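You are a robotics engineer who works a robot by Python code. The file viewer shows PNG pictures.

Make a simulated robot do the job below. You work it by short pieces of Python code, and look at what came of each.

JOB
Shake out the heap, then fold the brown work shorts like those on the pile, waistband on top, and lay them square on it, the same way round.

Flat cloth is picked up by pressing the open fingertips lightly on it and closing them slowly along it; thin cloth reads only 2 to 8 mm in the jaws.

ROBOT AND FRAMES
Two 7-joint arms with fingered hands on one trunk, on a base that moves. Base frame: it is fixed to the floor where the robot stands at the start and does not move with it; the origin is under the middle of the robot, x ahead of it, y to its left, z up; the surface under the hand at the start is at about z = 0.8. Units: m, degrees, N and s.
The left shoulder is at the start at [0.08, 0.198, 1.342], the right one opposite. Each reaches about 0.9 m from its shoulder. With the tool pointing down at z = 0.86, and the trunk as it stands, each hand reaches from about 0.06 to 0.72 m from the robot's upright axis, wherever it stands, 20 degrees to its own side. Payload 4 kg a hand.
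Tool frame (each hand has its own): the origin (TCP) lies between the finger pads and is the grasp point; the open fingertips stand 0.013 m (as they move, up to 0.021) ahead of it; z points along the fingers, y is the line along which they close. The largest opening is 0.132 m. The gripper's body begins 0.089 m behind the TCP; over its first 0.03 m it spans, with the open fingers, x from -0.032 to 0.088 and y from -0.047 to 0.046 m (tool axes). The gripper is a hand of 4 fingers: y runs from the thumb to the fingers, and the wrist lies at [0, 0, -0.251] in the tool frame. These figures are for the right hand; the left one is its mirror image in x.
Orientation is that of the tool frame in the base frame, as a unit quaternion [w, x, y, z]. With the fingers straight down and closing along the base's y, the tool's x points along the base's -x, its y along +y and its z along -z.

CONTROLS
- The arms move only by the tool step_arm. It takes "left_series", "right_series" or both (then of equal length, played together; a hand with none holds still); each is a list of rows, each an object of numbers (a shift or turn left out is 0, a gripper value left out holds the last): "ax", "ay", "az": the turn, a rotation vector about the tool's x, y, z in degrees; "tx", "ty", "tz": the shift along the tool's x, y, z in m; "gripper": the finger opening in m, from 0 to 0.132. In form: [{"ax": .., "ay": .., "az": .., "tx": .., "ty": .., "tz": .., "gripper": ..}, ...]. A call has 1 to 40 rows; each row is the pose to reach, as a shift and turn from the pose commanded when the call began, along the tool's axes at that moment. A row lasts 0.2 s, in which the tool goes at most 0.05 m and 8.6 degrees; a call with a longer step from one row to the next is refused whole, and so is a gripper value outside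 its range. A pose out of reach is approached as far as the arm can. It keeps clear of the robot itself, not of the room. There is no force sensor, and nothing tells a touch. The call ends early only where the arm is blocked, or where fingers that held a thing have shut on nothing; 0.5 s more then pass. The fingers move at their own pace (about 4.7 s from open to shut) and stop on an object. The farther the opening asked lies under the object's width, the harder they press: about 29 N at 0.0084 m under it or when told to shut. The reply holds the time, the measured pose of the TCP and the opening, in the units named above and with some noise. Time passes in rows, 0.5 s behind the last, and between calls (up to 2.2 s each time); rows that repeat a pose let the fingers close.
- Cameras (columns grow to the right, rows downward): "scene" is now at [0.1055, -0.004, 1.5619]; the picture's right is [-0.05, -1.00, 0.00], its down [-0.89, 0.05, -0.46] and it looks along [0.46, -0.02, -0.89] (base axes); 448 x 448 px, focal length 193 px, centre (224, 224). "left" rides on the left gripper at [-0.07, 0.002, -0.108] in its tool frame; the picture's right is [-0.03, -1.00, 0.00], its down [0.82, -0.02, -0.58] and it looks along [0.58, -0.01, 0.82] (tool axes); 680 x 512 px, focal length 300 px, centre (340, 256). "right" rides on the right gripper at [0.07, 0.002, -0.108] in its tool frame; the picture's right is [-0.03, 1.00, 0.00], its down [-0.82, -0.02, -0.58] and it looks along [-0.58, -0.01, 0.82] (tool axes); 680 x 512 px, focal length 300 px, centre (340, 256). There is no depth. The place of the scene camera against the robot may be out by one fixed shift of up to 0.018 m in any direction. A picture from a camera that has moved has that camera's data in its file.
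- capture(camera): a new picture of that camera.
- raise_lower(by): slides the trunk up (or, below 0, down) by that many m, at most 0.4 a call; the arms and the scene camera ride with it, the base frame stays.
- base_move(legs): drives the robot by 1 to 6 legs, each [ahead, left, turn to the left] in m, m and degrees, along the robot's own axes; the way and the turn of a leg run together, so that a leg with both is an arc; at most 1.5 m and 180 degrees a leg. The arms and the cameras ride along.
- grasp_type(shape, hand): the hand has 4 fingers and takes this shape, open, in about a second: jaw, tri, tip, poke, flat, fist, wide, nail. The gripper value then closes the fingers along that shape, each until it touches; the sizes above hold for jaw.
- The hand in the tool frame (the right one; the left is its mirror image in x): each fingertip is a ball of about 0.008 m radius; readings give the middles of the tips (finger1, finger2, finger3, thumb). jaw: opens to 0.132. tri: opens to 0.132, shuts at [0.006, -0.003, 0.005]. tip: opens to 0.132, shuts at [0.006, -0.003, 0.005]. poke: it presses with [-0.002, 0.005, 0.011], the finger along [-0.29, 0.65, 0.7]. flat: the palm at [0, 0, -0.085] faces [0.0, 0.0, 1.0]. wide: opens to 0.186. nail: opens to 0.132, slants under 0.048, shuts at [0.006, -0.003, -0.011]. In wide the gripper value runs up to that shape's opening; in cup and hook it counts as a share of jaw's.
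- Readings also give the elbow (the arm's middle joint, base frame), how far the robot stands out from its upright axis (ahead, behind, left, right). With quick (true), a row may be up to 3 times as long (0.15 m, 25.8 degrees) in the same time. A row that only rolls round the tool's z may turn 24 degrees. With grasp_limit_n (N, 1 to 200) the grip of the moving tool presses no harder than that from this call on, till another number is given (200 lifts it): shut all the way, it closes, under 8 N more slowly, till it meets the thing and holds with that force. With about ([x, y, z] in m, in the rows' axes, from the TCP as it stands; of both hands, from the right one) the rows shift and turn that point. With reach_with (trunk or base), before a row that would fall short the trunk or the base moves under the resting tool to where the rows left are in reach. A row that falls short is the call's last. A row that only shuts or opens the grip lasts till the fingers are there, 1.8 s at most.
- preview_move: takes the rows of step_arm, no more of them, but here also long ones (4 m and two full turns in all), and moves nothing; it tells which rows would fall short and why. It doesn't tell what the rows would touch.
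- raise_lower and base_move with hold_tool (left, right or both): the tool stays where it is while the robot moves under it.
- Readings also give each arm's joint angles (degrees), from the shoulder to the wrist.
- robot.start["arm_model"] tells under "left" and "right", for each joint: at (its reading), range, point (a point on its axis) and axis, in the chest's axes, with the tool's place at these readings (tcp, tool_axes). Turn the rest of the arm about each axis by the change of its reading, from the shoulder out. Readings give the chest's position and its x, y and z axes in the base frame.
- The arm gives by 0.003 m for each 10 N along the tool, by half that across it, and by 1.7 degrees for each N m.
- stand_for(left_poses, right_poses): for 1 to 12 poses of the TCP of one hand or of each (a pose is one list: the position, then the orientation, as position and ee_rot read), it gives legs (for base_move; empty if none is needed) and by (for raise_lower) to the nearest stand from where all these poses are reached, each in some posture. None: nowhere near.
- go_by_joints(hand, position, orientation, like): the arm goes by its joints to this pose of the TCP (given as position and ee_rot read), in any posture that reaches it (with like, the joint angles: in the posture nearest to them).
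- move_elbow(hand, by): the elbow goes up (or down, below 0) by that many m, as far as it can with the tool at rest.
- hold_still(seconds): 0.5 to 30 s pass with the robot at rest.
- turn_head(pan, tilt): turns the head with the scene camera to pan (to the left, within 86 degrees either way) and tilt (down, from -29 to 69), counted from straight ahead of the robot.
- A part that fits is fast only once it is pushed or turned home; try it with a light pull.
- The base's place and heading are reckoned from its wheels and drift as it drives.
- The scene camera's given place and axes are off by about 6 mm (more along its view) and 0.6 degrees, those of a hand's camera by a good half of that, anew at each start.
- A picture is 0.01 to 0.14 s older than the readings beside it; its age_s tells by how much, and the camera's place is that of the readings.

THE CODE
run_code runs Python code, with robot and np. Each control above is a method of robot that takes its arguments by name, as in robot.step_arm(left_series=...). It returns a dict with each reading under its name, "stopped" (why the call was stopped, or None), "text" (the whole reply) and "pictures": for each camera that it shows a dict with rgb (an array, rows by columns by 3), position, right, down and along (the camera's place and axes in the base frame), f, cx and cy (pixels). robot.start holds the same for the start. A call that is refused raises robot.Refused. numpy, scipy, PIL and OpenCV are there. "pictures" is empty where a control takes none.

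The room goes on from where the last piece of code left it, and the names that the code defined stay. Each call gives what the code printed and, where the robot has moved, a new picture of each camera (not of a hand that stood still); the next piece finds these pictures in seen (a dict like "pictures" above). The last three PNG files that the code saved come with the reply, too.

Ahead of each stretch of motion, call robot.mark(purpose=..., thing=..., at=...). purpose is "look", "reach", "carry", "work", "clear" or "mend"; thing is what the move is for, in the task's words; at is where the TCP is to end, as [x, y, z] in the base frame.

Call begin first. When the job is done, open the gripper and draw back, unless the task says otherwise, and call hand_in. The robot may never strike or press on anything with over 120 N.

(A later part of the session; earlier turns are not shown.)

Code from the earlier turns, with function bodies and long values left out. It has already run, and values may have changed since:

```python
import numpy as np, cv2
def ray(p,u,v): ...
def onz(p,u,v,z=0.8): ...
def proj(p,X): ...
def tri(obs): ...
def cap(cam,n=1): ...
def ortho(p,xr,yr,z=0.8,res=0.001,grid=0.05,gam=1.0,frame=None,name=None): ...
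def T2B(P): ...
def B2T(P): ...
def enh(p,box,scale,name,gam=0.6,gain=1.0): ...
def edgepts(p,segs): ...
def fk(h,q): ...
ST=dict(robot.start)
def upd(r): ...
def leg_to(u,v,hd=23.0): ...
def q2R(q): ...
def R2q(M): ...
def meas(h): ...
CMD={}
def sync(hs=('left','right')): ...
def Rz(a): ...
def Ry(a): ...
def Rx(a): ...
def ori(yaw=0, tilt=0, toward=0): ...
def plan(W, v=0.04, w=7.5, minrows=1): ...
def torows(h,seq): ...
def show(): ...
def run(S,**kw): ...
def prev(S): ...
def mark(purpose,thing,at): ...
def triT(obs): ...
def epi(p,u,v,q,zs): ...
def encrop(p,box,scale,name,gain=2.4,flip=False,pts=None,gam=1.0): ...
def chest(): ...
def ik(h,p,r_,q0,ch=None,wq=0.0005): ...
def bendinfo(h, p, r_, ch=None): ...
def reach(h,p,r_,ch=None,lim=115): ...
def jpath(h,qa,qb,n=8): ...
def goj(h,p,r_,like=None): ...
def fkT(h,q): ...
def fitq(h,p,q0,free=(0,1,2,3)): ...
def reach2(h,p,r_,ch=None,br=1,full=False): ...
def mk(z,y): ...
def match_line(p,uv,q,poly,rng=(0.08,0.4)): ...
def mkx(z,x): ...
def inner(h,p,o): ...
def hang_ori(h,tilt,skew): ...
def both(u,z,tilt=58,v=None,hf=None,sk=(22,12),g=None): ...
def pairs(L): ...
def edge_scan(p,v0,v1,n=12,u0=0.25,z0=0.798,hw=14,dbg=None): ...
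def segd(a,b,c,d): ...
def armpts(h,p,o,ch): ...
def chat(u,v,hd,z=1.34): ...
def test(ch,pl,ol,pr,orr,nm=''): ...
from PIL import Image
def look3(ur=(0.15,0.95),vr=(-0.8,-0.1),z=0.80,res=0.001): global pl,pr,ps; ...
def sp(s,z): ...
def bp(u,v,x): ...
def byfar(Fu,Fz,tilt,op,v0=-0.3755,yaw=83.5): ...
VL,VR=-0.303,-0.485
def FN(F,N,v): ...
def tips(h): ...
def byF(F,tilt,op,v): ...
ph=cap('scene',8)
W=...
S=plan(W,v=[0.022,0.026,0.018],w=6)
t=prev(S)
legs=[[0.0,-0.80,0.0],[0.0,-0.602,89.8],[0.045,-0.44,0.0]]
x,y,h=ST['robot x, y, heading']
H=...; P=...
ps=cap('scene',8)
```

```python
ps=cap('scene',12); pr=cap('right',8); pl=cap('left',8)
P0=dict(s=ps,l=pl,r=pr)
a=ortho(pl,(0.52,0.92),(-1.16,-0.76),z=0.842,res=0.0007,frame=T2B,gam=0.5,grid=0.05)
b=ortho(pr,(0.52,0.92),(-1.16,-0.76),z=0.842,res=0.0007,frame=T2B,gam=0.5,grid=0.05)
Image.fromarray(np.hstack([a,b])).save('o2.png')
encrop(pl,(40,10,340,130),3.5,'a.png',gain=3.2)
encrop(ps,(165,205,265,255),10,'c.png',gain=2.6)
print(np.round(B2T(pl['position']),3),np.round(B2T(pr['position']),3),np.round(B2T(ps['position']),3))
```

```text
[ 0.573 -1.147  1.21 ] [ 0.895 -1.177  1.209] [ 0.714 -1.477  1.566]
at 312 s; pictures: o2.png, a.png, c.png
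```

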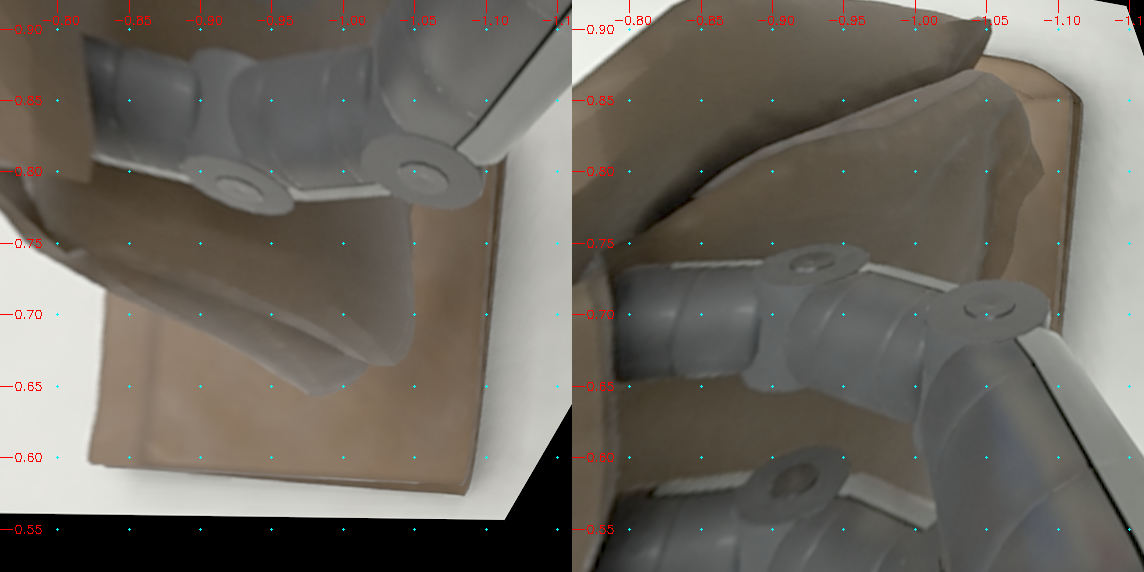

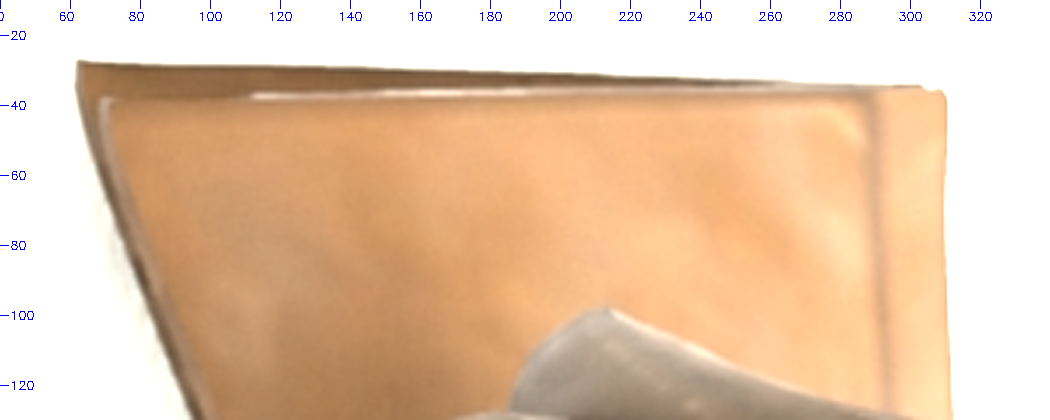

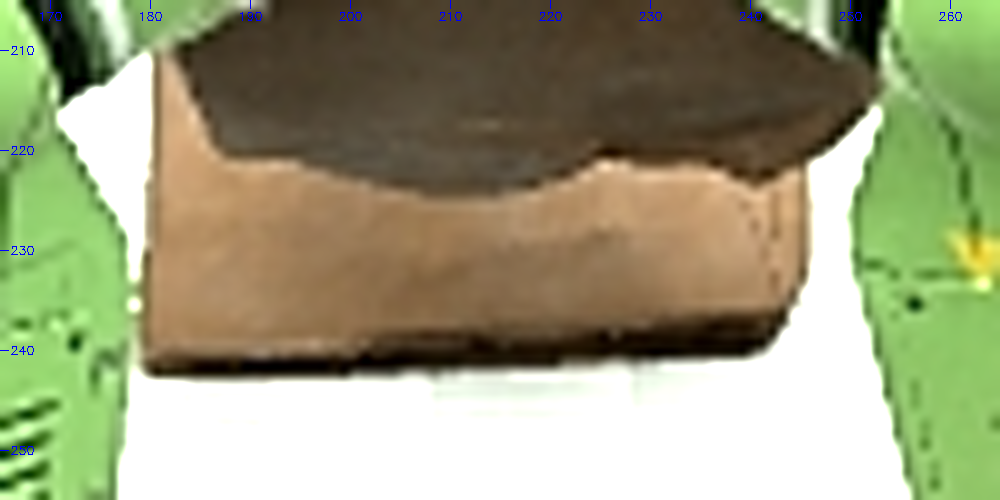

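```python
A0=np.array([0.584,-1.083,0]); PH=85.7
e1=np.array([np.cos(np.radians(PH)),np.sin(np.radians(PH)),0]); e2=np.array([e1[1],-e1[0],0])
def P2T(a,b,z): return A0+e1*a+e2*b+np.array([0,0,z])
def T2P(X): d=np.asarray(X)-A0; return np.round([d@e1,d@e2,X[2]],3)
print('hands',T2P(CMD['left'][0]),T2P(CMD['right'][0]))
encrop(pr,(380,10,600,240),4.2,'a.png',gain=4.5)
encrop(pl,(140,80,360,240),4.2,'b.png',gain=4.0)
for nm,obs in [('near leg inner corner',[(pl,168,135),(ps,187.5,220.5)]),('near leg outer',[(pr,541,155),(ps,241,223.5)]),('near leg outer2',[(pr,517,83),(ps,247,220)]),('far leg outer',[(pr,528,37),(ps,253,213)])]:
    X,e=triT(obs); print(nm,T2P(X),e)
```

```text
hands [0.014 0.064 1.136] [0.01  0.246 1.136]
near leg inner corner [0.01  0.051 0.97 ] [[0.1, 0.1], [-0.0, 0.0]]
near leg outer [-0.011  0.248  0.96 ] [[-3.8, 2.1], [0.5, 0.5]]
near leg outer2 [0.038 0.285 0.902] [[-5.4, 4.3], [0.8, 0.8]]
far leg outer [0.021 0.307 0.967] [[-19.1, 22.5], [3.2, 1.8]]
at 312 s; pictures: a.png, b.png
```

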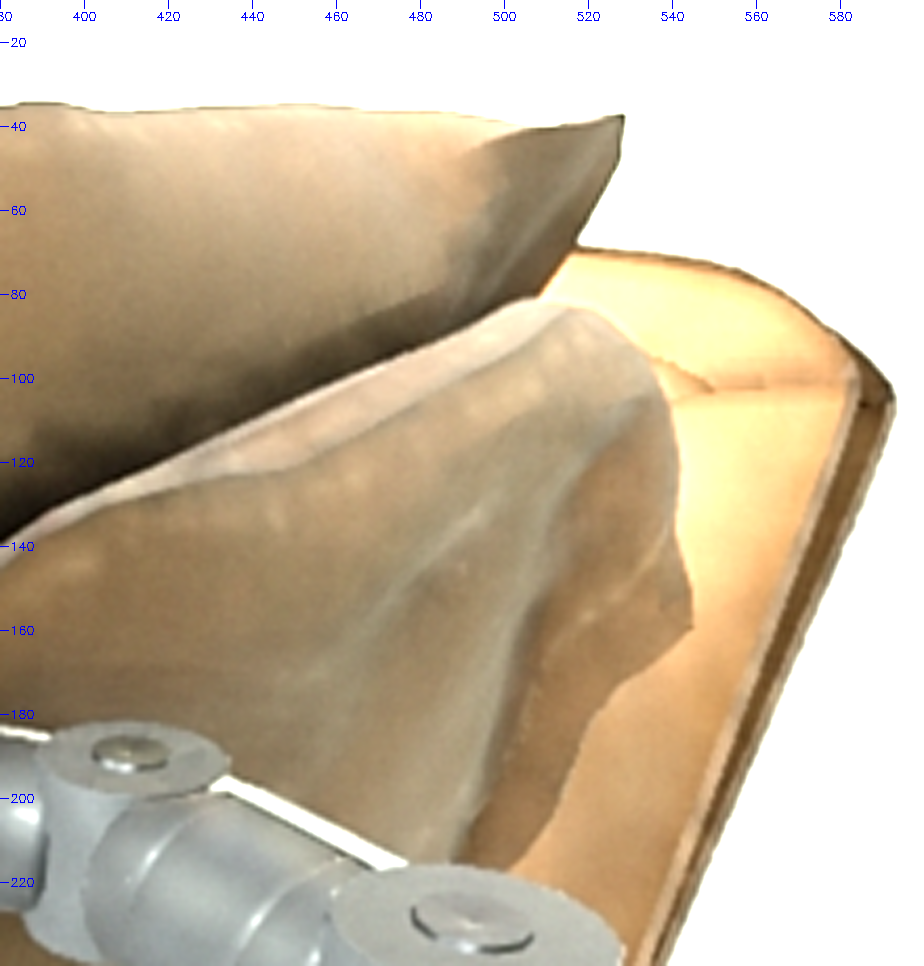

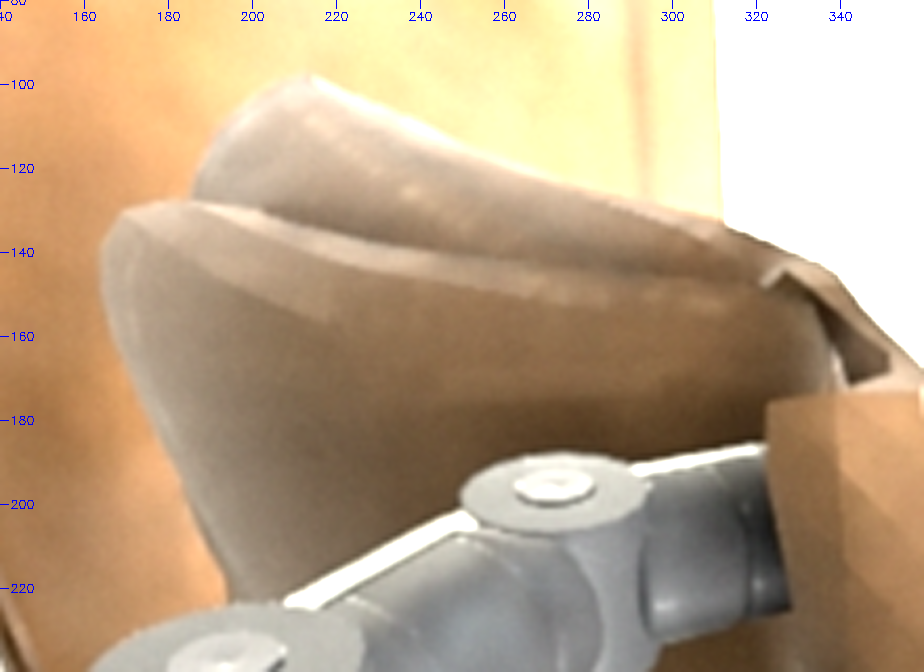

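```python
BL,BR=0.031,0.213
def pose(a,z,tilt,db=0.0): 
    o=ori(90+PH,tilt,PH); return {'left':(P2T(a,BL+db,z),o,None),'right':(P2T(a,BR+db,z),o,None)}
def mkW(L): return {h:[p_[h] for p_ in L] for h in ('left','right')}
L=[pose(0.15,1.137,46,0.012),pose(0.25,1.133,46),pose(0.28,1.118,46)]
L2=[pose(0.245,1.062,46),pose(0.21,1.026,46),pose(0.15,0.998,46),pose(0.105,0.958,45),pose(0.062,0.905,43),pose(0.032,0.872,42)]
for p_ in L+L2: test(chest(),p_['left'][0],p_['left'][1],p_['right'][0],p_['right'][1])
S=plan(mkW(L),v=[0.024,0.02,0.011],w=6)
t=prev(S); print(len(S['left']),t)
if t.startswith('every'):
    mark('carry','folded brown work shorts: onto the pile',P2T(0.03,BR,0.868))
    r=run(S); show()
    ps=cap('scene',10); pr=cap('right',4); pl=cap('left',4)
    a=ortho(pl,(0.52,0.92),(-1.16,-0.66),z=0.842,res=0.0008,frame=T2B,gam=0.5,grid=0.05)
    b=ortho(pr,(0.52,0.92),(-1.16,-0.66),z=0.842,res=0.0008,frame=T2B,gam=0.5,grid=0.05)
    Image.fromarray(np.hstack([a,b])).save('o2.png')
    encrop(ps,(160,120,270,255),7,'c.png',gain=2.6)
```

```text
L 37.8 1.08 [-12.  19.  23. 104. 126. 125. -37.] wristL [ 0.46  0.11 -0.03] R 40.0 1.08 0.408 [-18.  19.  25. 100. 125. 123. -32.] clear 0.182
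 L 26.0 1.11 [ -8.  43.  -3.  96. 138. 110. -29.] wristL [ 0.56  0.13 -0.03] R 29.5 1.12 0.507 [-16.  45.  -1.  90. 134. 108. -23.] clear 0.182
 L 21.7 1.12 [ -8.  50. -12.  91. 142. 102. -25.] wristL [ 0.59  0.13 -0.05] R 25.1 1.14 0.537 [-15.  52. -10.  86. 139.  99. -19.] clear 0.182
 L 20.4 1.08 [ -9.  35.  -3.  94. 144.  98. -22.] wristL [ 0.56  0.13 -0.1 ] R 24.6 1.09 0.512 [-16.  41.  -8.  92. 139.  96. -16.] clear 0.182
 L 20.1 1.05 [ -9.  29.  -7. 103. 144.  96. -21.] wristL [ 0.52  0.13 -0.14] R 24.7 1.06 0.488 [-18.  30.  -3.  96. 139.  95. -14.] clear 0.182
 L 21.3 1.02 [-11.  15.   0. 110. 143.  96. -20.] wristL [ 0.46  0.12 -0.17] R 27.0 1.03 0.443 [-20.  17.   1. 105. 137.  96. -13.] clear 0.182
 L 20.4 1.01 [-12.   6.   0. 115. 144.  92. -16.] wristL [ 0.42  0.12 -0.2 ] R 27.0 1.01 0.424 [-22.   9.   1. 110. 137.  93.  -9.] clear 0.182
 L 18.5 1.0 [-14.  -3.   0. 116. 145.  84. -11.] wristL [ 0.38  0.12 -0.25] R 25.9 1.0 0.421 [-24.  -0.   2. 111. 138.  86.  -2.] clear 0.182
 L 17.6 1.0 [-15.  -6.  -4. 118. 146.  79.  -6.] wristL [ 0.36  0.12 -0.28] R 25.7 1.0 0.421 [-26.  -2.  -4. 114. 138.  82.   3.] clear 0.182
14 every row is in reach
left fingertips at the last pose, as now bent (base frame): [[0.887, -0.502, 1.114], [0.921, -0.491, 1.112], [0.916, -0.477, 1.124], [0.882, -0.488, 1.125]]
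right fingertips at the last pose, as now bent (base frame): [[1.093, -0.432, 1.114], [1.058, -0.443, 1.113], [1.054, -0.429, 1.124], [1.088, -0.418, 1.124]]
left [ 0.6383 -0.8064  1.1175] err [ 0.0023 -0.0003 -0.0005] z [ 0.05  0.72 -0.69] y [-0.06 -0.69 -0.72] w 0.0165 q [-7.9, 28.6, 33.2, 64.0, 144.7, 95.7, -22.3] elb [ 0.57 -1.25  1.14]
right [ 0.819  -0.8199  1.1176] err [ 0.0017 -0.0001 -0.0004] z [ 0.06  0.72 -0.69] y [-0.06 -0.69 -0.72] w 0.0151 q [-15.7, 31.2, 34.6, 56.8, 141.1, 92.6, -14.4] elb [ 0.86 -1.28  1.16]
t 315.6 chest [ 0.7   -1.585  1.34 ] stopped None
at 319 s; pictures: scene, right, left, o2.png, c.png
```

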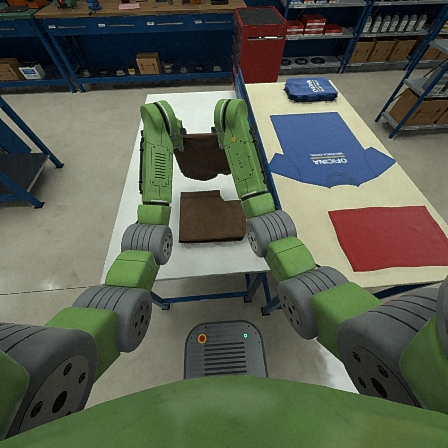

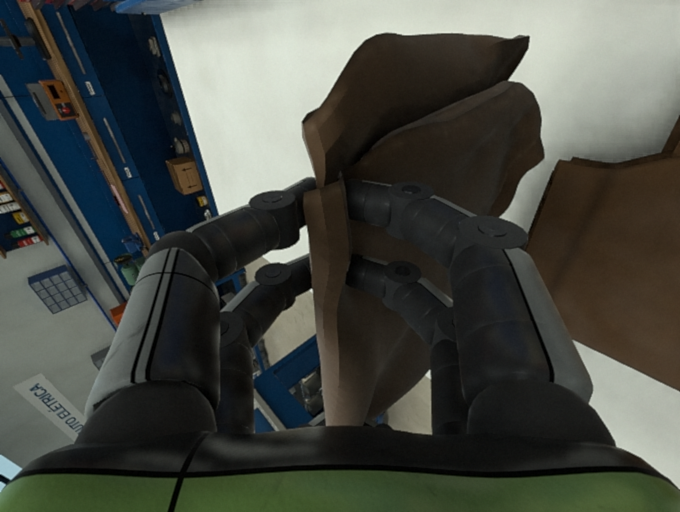

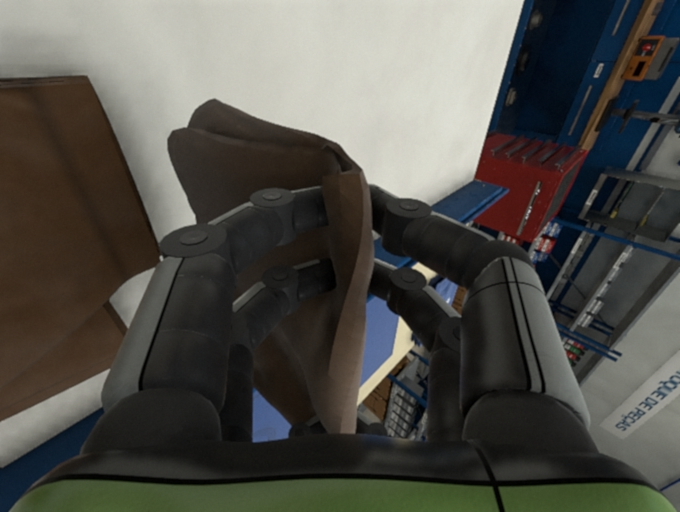

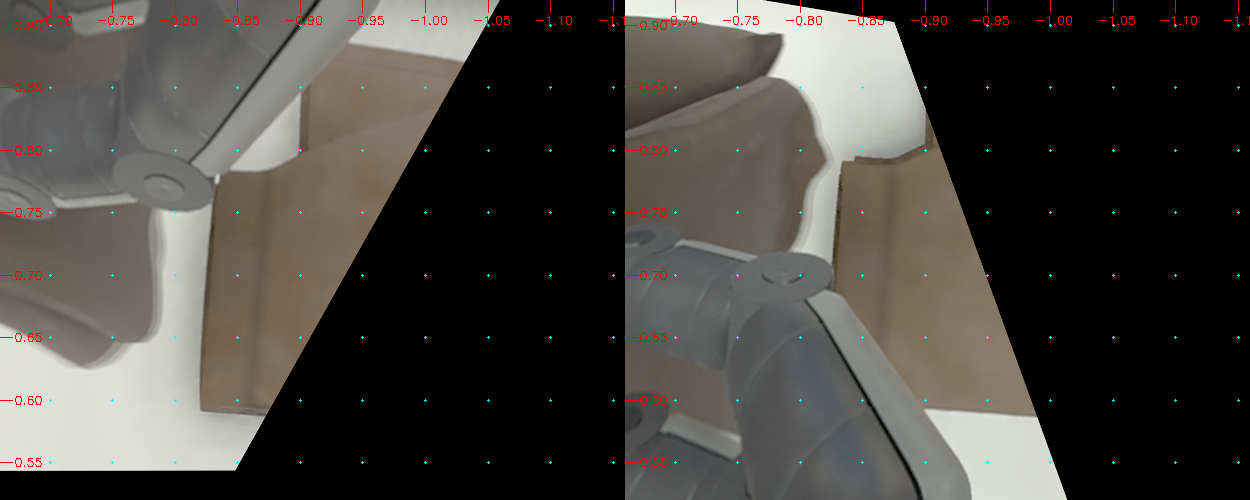

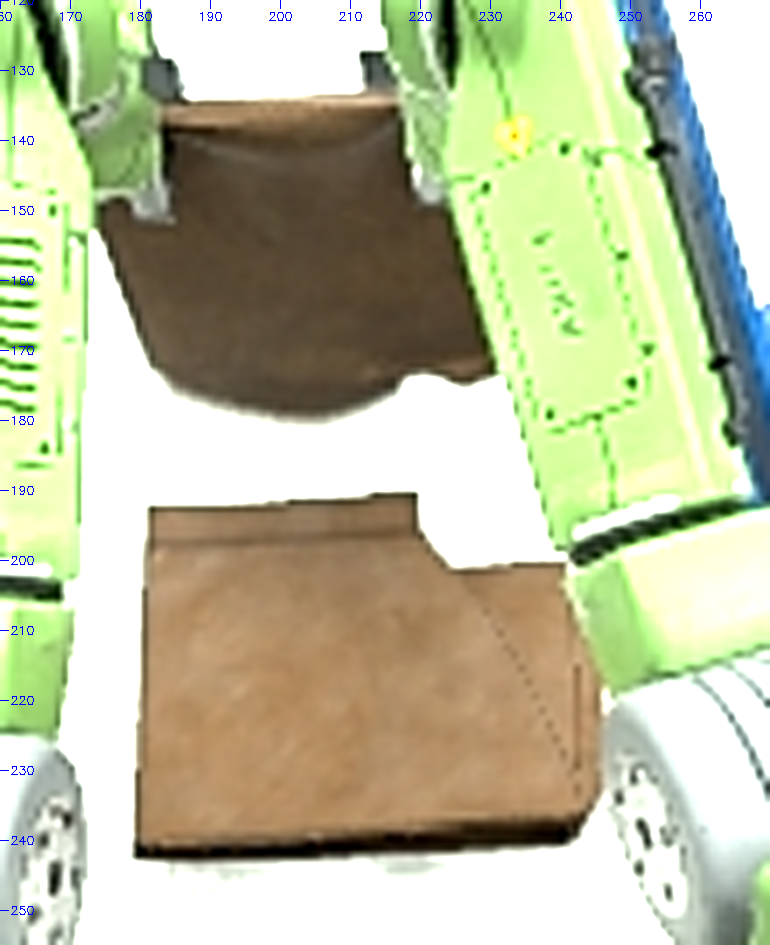

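```python
L=[pose(0.256,1.090,46),pose(0.233,1.056,46),pose(0.207,1.028,46),pose(0.15,1.000,46),pose(0.115,0.970,45)]
S=plan(mkW(L),v=0.014,w=6)
t=prev(S); print(len(S['left']),t)
if t.startswith('every'):
    r=run(S); show()
    ps=cap('scene',10); pr=cap('right',4); pl=cap('left',4)
    encrop(pl,(0,0,420,380),2.2,'a.png',gain=3.4)
    encrop(pr,(260,0,680,380),2.2,'b.png',gain=3.8)
    encrop(ps,(160,140,270,255),8,'c.png',gain=2.8)
```

```text
17 every row is in reach
left fingertips at the last pose, as now bent (base frame): [[0.939, -0.659, 0.966], [0.973, -0.647, 0.964], [0.968, -0.633, 0.976], [0.934, -0.645, 0.976]]
right fingertips at the last pose, as now bent (base frame): [[1.145, -0.589, 0.965], [1.111, -0.6, 0.965], [1.106, -0.585, 0.975], [1.141, -0.575, 0.976]]
left [ 0.6256 -0.9706  0.9698] err [ 0.0021  0.0001 -0.0002] z [ 0.05  0.7  -0.71] y [-0.06 -0.71 -0.7 ] w 0.0165 q [-11.6, -9.9, 34.2, 94.1, 144.9, 88.4, -15.0] elb [ 0.53 -1.42  1.04]
right [ 0.8065 -0.9845  0.97  ] err [ 0.0015 -0.0002  0.    ] z [ 0.05  0.71 -0.7 ] y [-0.06 -0.7  -0.71] w 0.0151 q [-21.8, -8.3, 37.4, 87.1, 139.2, 87.2, -5.6] elb [ 0.88 -1.44  1.04]
t 323.9 chest [ 0.7   -1.588  1.34 ] stopped None
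at 324 s; pictures: scene, right, left, a.png, b.png, c.png
```

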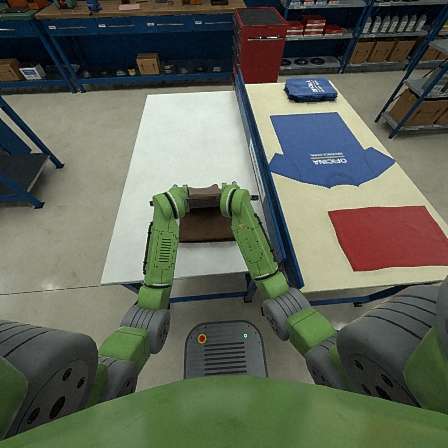

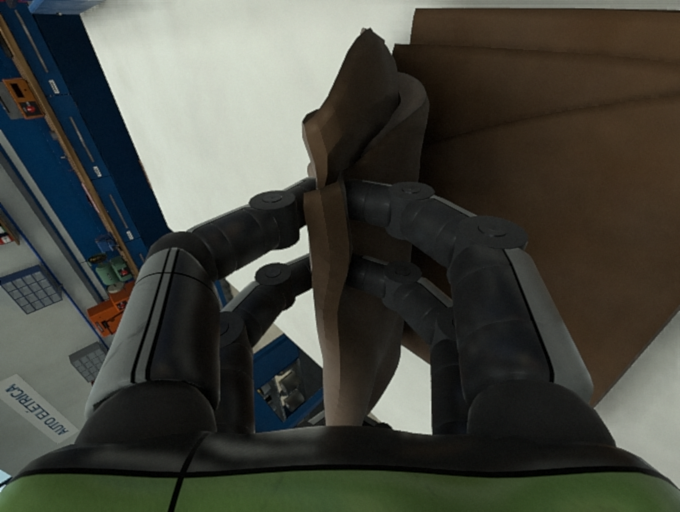

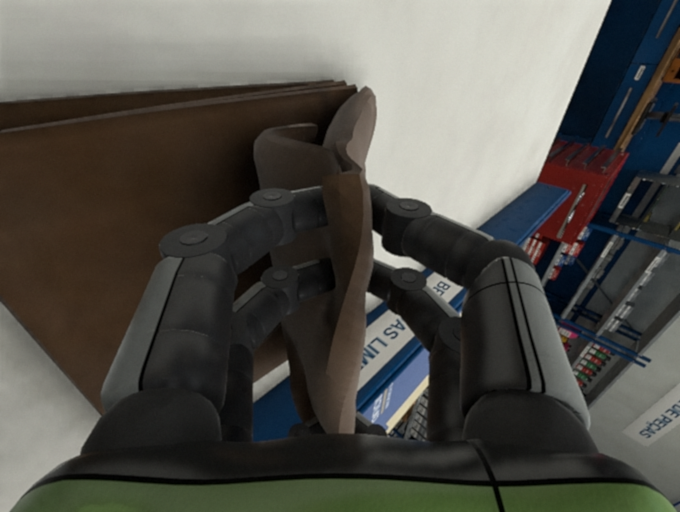

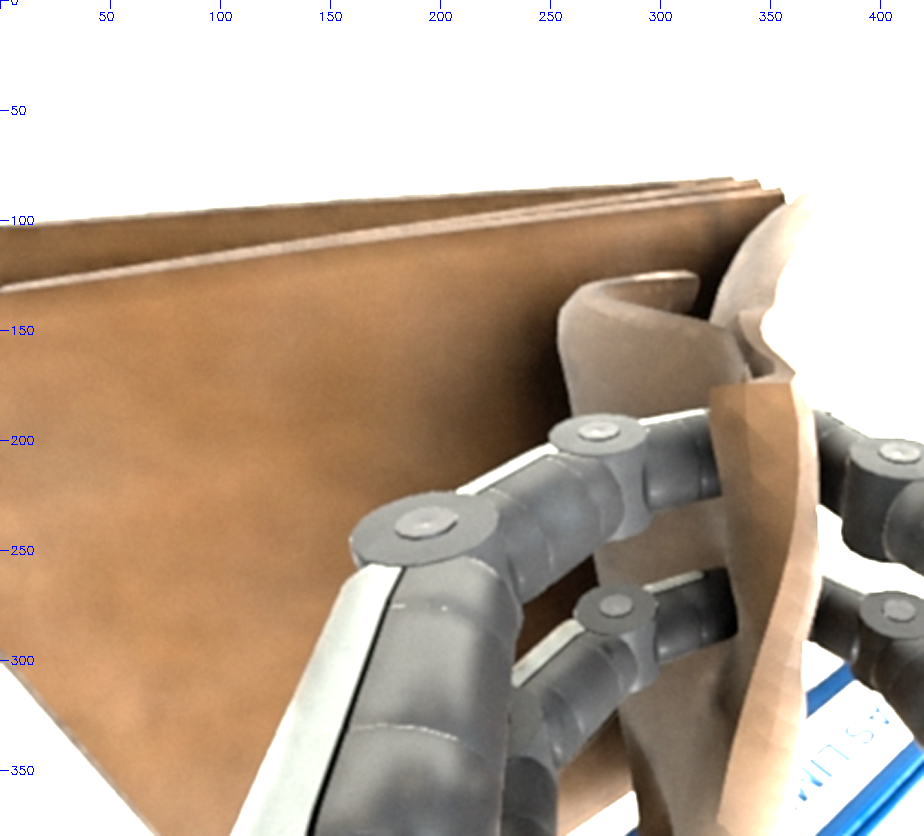

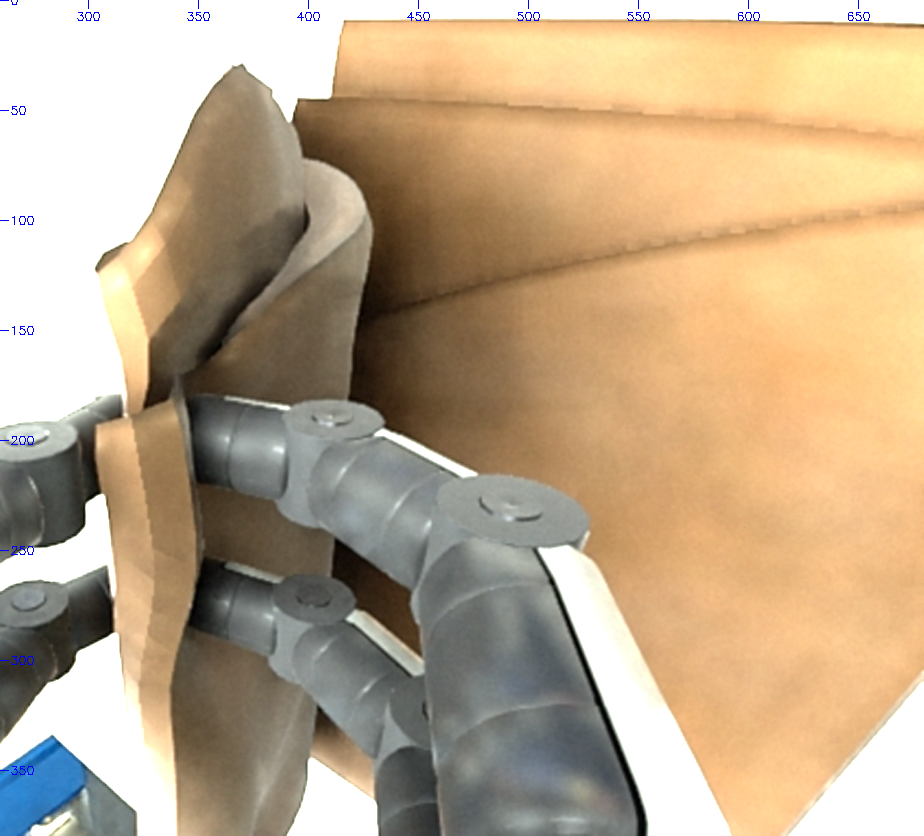

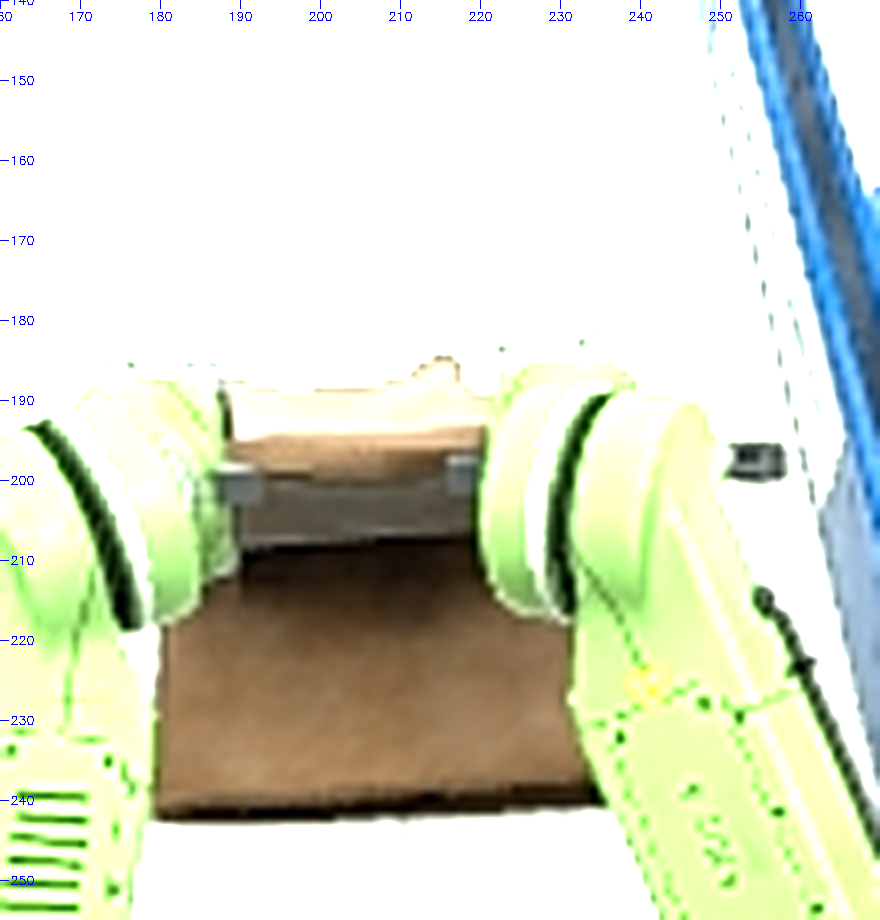

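```python
print('inner hem corner',T2P(B2T(onz(pl,315,125,0.848))))
L=[pose(0.08,0.928,44,-0.001),pose(0.052,0.893,43,-0.001),pose(0.033,0.873,42,-0.001)]
S=plan(mkW(L),v=[0.014,0.012,0.008],w=6)
t=prev(S); print(len(S['left']),t)
def portho(p,z=0.85,res=0.0006,ar=(-0.06,0.34),br=(-0.05,0.36),gam=0.5):
    # top view in pile axes: up = toward the waistband, right = toward the hip side
    fr=lambda P: T2B(A0+P[...,0:1]*e1-P[...,1:2]*e2+P[...,2:3]*np.array([0,0,1.0]))
    return ortho(p,ar,(-br[1],-br[0]),z=z,res=res,frame=fr,gam=gam,grid=0.05)
if t.startswith('every'):
    r=run(S); show()
    ps=cap('scene',12); pr=cap('right',4); pl=cap('left',4)
    Image.fromarray((255*(np.vstack([pl['f32'],pr['f32']])/255)**0.5).astype(np.uint8)).save('h.png')
    Image.fromarray(np.hstack([portho(P0['s'],0.842,0.0008),portho(ps,0.855,0.0008)])).save('o1.png')
    Image.fromarray(np.hstack([portho(pl,0.85,0.0008),portho(pr,0.85,0.0008)])).save('o2.png')
```

```text
inner hem corner [0.206 0.016 0.848]
12 every row is in reach
left fingertips at the last pose, as now bent (base frame): [[0.964, -0.737, 0.869], [0.998, -0.726, 0.867], [0.993, -0.711, 0.879], [0.959, -0.723, 0.878]]
right fingertips at the last pose, as now bent (base frame): [[1.17, -0.667, 0.869], [1.136, -0.678, 0.868], [1.131, -0.663, 0.878], [1.165, -0.652, 0.878]]
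left [ 0.6176 -1.0524  0.8733] err [ 0.0012 -0.      0.0003] z [ 0.05  0.67 -0.74] y [-0.05 -0.74 -0.67] w 0.0164 q [-14.3, -22.6, 26.7, 100.3, 147.7, 75.3, -4.7] elb [ 0.5  -1.51  1.02]
right [ 0.7992 -1.0653  0.8729] err [ 0.0013  0.0006 -0.0001] z [ 0.05  0.67 -0.74] y [-0.06 -0.74 -0.67] w 0.0151 q [-26.7, -19.8, 30.7, 92.7, 139.5, 77.4, 6.2] elb [ 0.9  -1.52  1.02]
t 327.2 chest [ 0.7   -1.588  1.34 ] stopped None
at 327 s; pictures: scene, right, left, h.png, o1.png, o2.png
```

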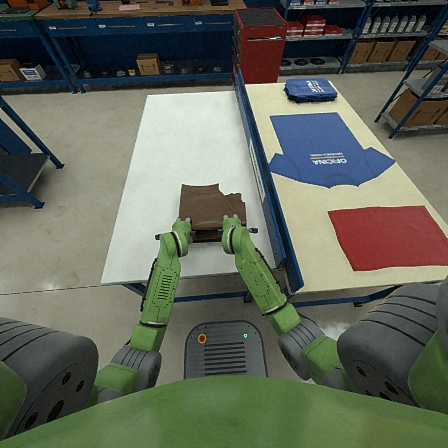

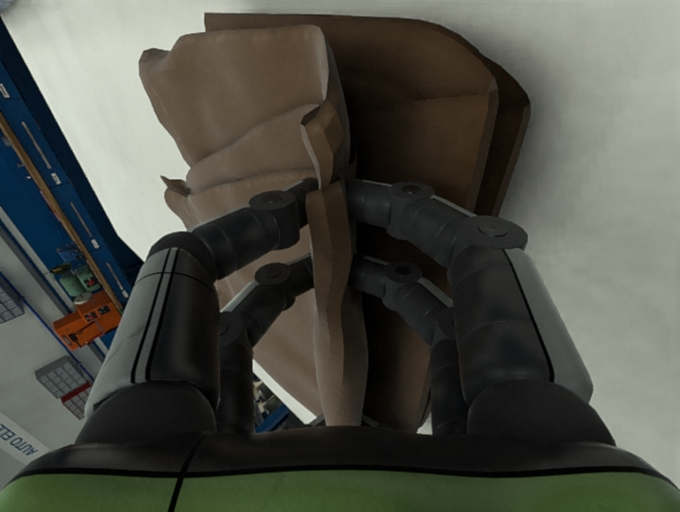

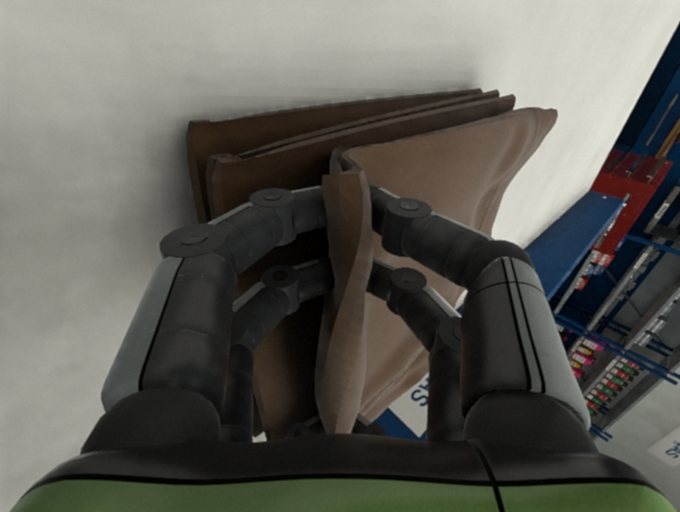

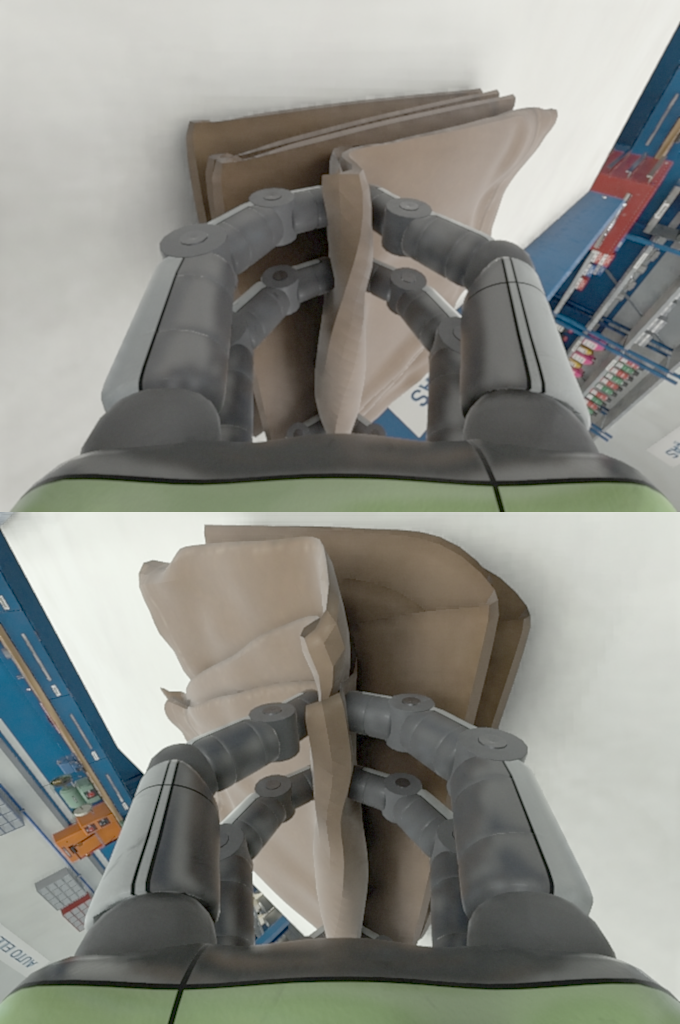

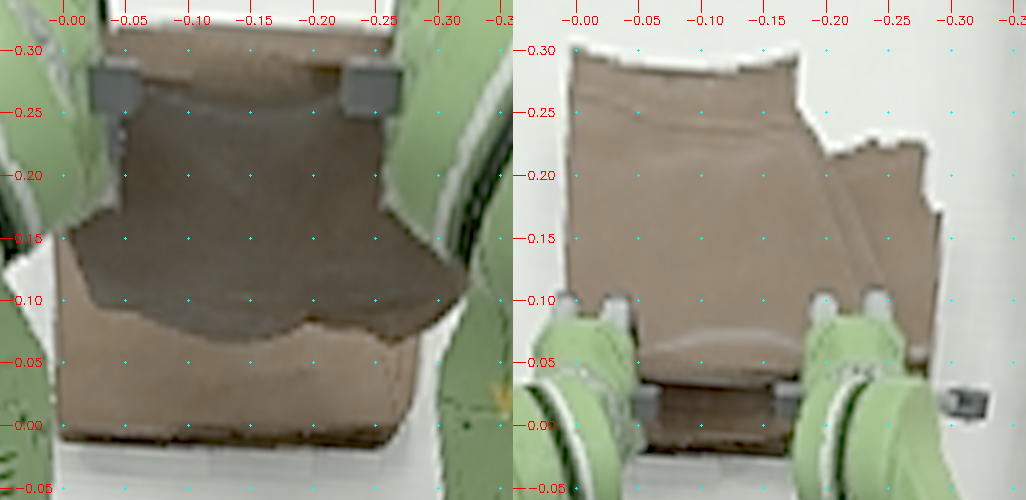

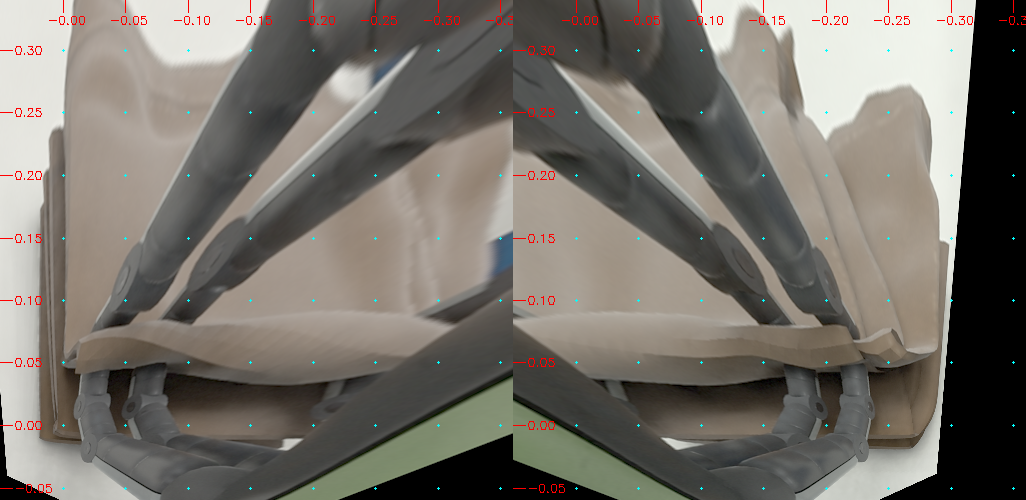

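```python
S=plan(mkW([pose(0.012,0.868,42,-0.001)]),v=0.006,w=6)
r=run(S); show()
ps=cap('scene',12); pr=cap('right',4); pl=cap('left',4)
Image.fromarray(np.hstack([portho(ps,0.855,0.0007)])).save('o1.png')
Image.fromarray(np.hstack([portho(pl,0.85,0.0008),portho(pr,0.85,0.0008)])).save('o2.png')
for h in ('left','right'): print([T2P(x).tolist() for x in tips(h)])
```

```text
left [ 0.6162 -1.0733  0.8682] err [ 0.0014 -0.      0.0002] z [ 0.05  0.67 -0.74] y [-0.05 -0.74 -0.67] w 0.0164 q [-15.5, -26.0, 26.1, 103.1, 147.1, 74.2, -2.8] elb [ 0.5  -1.53  1.02]
right [ 0.7976 -1.0869  0.8681] err [0.0013 0.0001 0.0001] z [ 0.05  0.67 -0.74] y [-0.06 -0.74 -0.67] w 0.0151 q [-28.5, -23.2, 30.4, 95.5, 138.3, 77.0, 8.4] elb [ 0.91 -1.54  1.02]
t 328.4 chest [ 0.7   -1.589  1.34 ] stopped None
[[0.007, 0.014, 0.864], [0.007, 0.05, 0.863], [0.023, 0.049, 0.874], [0.023, 0.013, 0.873]]
[[0.008, 0.231, 0.864], [0.008, 0.195, 0.863], [0.024, 0.196, 0.873], [0.023, 0.231, 0.874]]
at 328 s; pictures: scene, right, left, o1.png, o2.png
```

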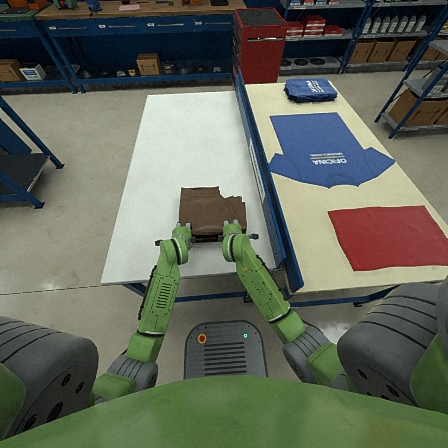

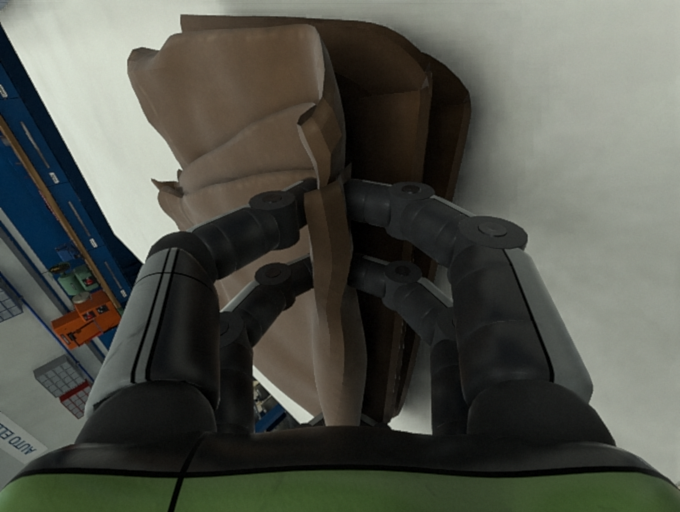

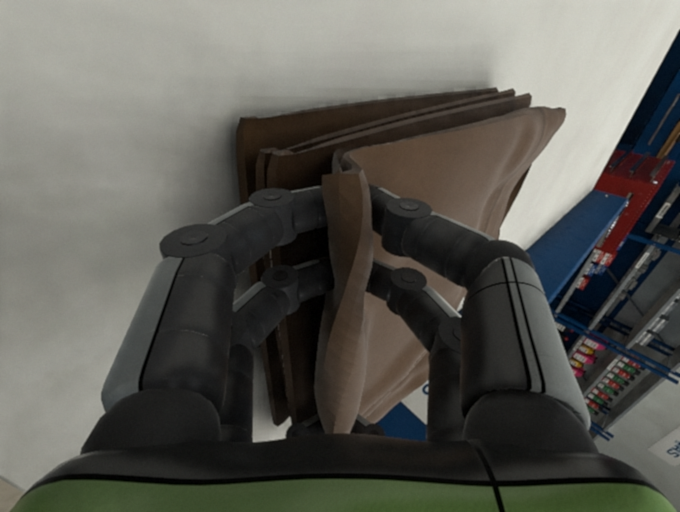

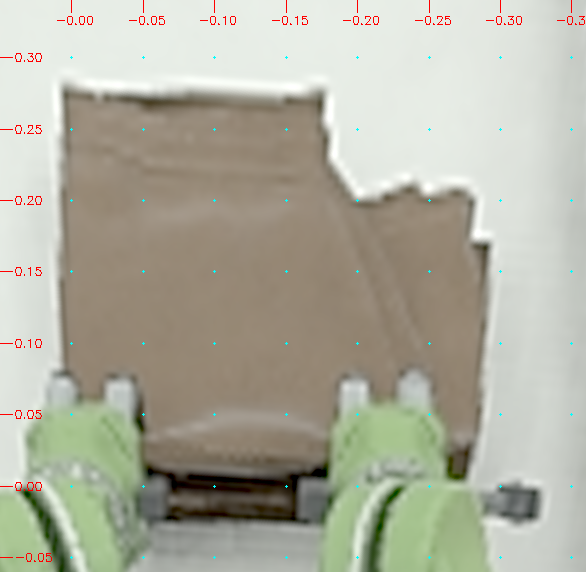

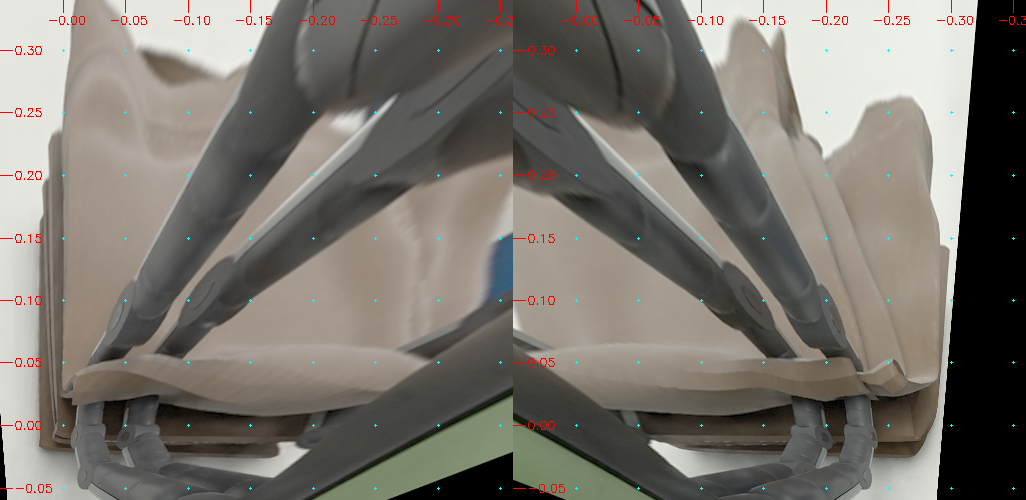

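```python
S={'left':[],'right':[]}
for i in range(1,12):
    f=i/11; p_=pose(0.012-0.014*f,0.868+0.009*f,42,-0.001)
    for h in S: S[h].append((p_[h][0],p_[h][1],0.065))
save=dict(CMD)
for h in S: CMD[h]=S[h][-1][:2]
L=[pose(-0.035,0.888,39,-0.001),pose(-0.085,0.925,27,0.005)]
for p_ in L: test(chest(),p_['left'][0],p_['left'][1],p_['right'][0],p_['right'][1])
W=mkW(L); W={h:[(a,b,0.065) for a,b,c in W[h]] for h in W}
S2=plan(W,v=[0.012,0.022],w=6)
for h in S: CMD[h]=save[h]; S[h]+=S2[h]
t=prev(S); print(len(S['left']),t)
if t.startswith('every'):
    mark('clear','folded brown work shorts: let go on the pile',L[-1]['right'][0])
    r=run(S); show()
    ps=cap('scene',16); pr=cap('right',4); pl=cap('left',4)
    Image.fromarray(np.hstack([portho(ps,0.858,0.0006)])).save('o1.png')
    Image.fromarray((255*(np.vstack([pl['f32'],pr['f32']])/255)**0.5).astype(np.uint8)).save('h.png')
    encrop(ps,(165,175,260,255),10,'c.png',gain=2.4)
```

```text
L 21.4 1.01 [-18. -20.   4. 126. 143.  87.  -7.] wristL [ 0.3   0.13 -0.26] R 31.1 1.01 0.369 [-32. -18.  13. 116. 133.  92.   3.] clear 0.182
 L 30.1 1.04 [-20. -38.  40. 115. 134. 112. -19.] wristL [ 0.3   0.12 -0.19] R 35.2 1.03 0.32 [-32. -31.  39. 111. 127. 117. -12.] clear 0.182
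17 every row is in reach
left fingertips at the last pose, as now bent (base frame): [[1.008, -0.848, 0.922], [1.042, -0.837, 0.921], [1.037, -0.82, 0.928], [1.003, -0.832, 0.927]]
right fingertips at the last pose, as now bent (base frame): [[1.214, -0.778, 0.922], [1.18, -0.789, 0.92], [1.175, -0.772, 0.926], [1.209, -0.761, 0.927]]
left [ 0.6146 -1.1702  0.9248] err [ 0.0011  0.0003 -0.0002] z [ 0.03  0.45 -0.89] y [-0.07 -0.89 -0.45] w 0.0653 q [-19.8, -38.1, 41.5, 113.8, 134.2, 112.0, -18.3] elb [ 0.49 -1.55  1.04]
right [ 0.7963 -1.184   0.9246] err [ 0.0013  0.0002 -0.0004] z [ 0.03  0.46 -0.89] y [-0.07 -0.89 -0.46] w 0.0657 q [-31.9, -35.9, 46.1, 106.2, 129.1, 113.2, -9.5] elb [ 0.92 -1.56  1.04]
t 332.9 chest [ 0.7   -1.589  1.34 ] stopped None
at 333 s; pictures: scene, right, left, o1.png, h.png, c.png
```

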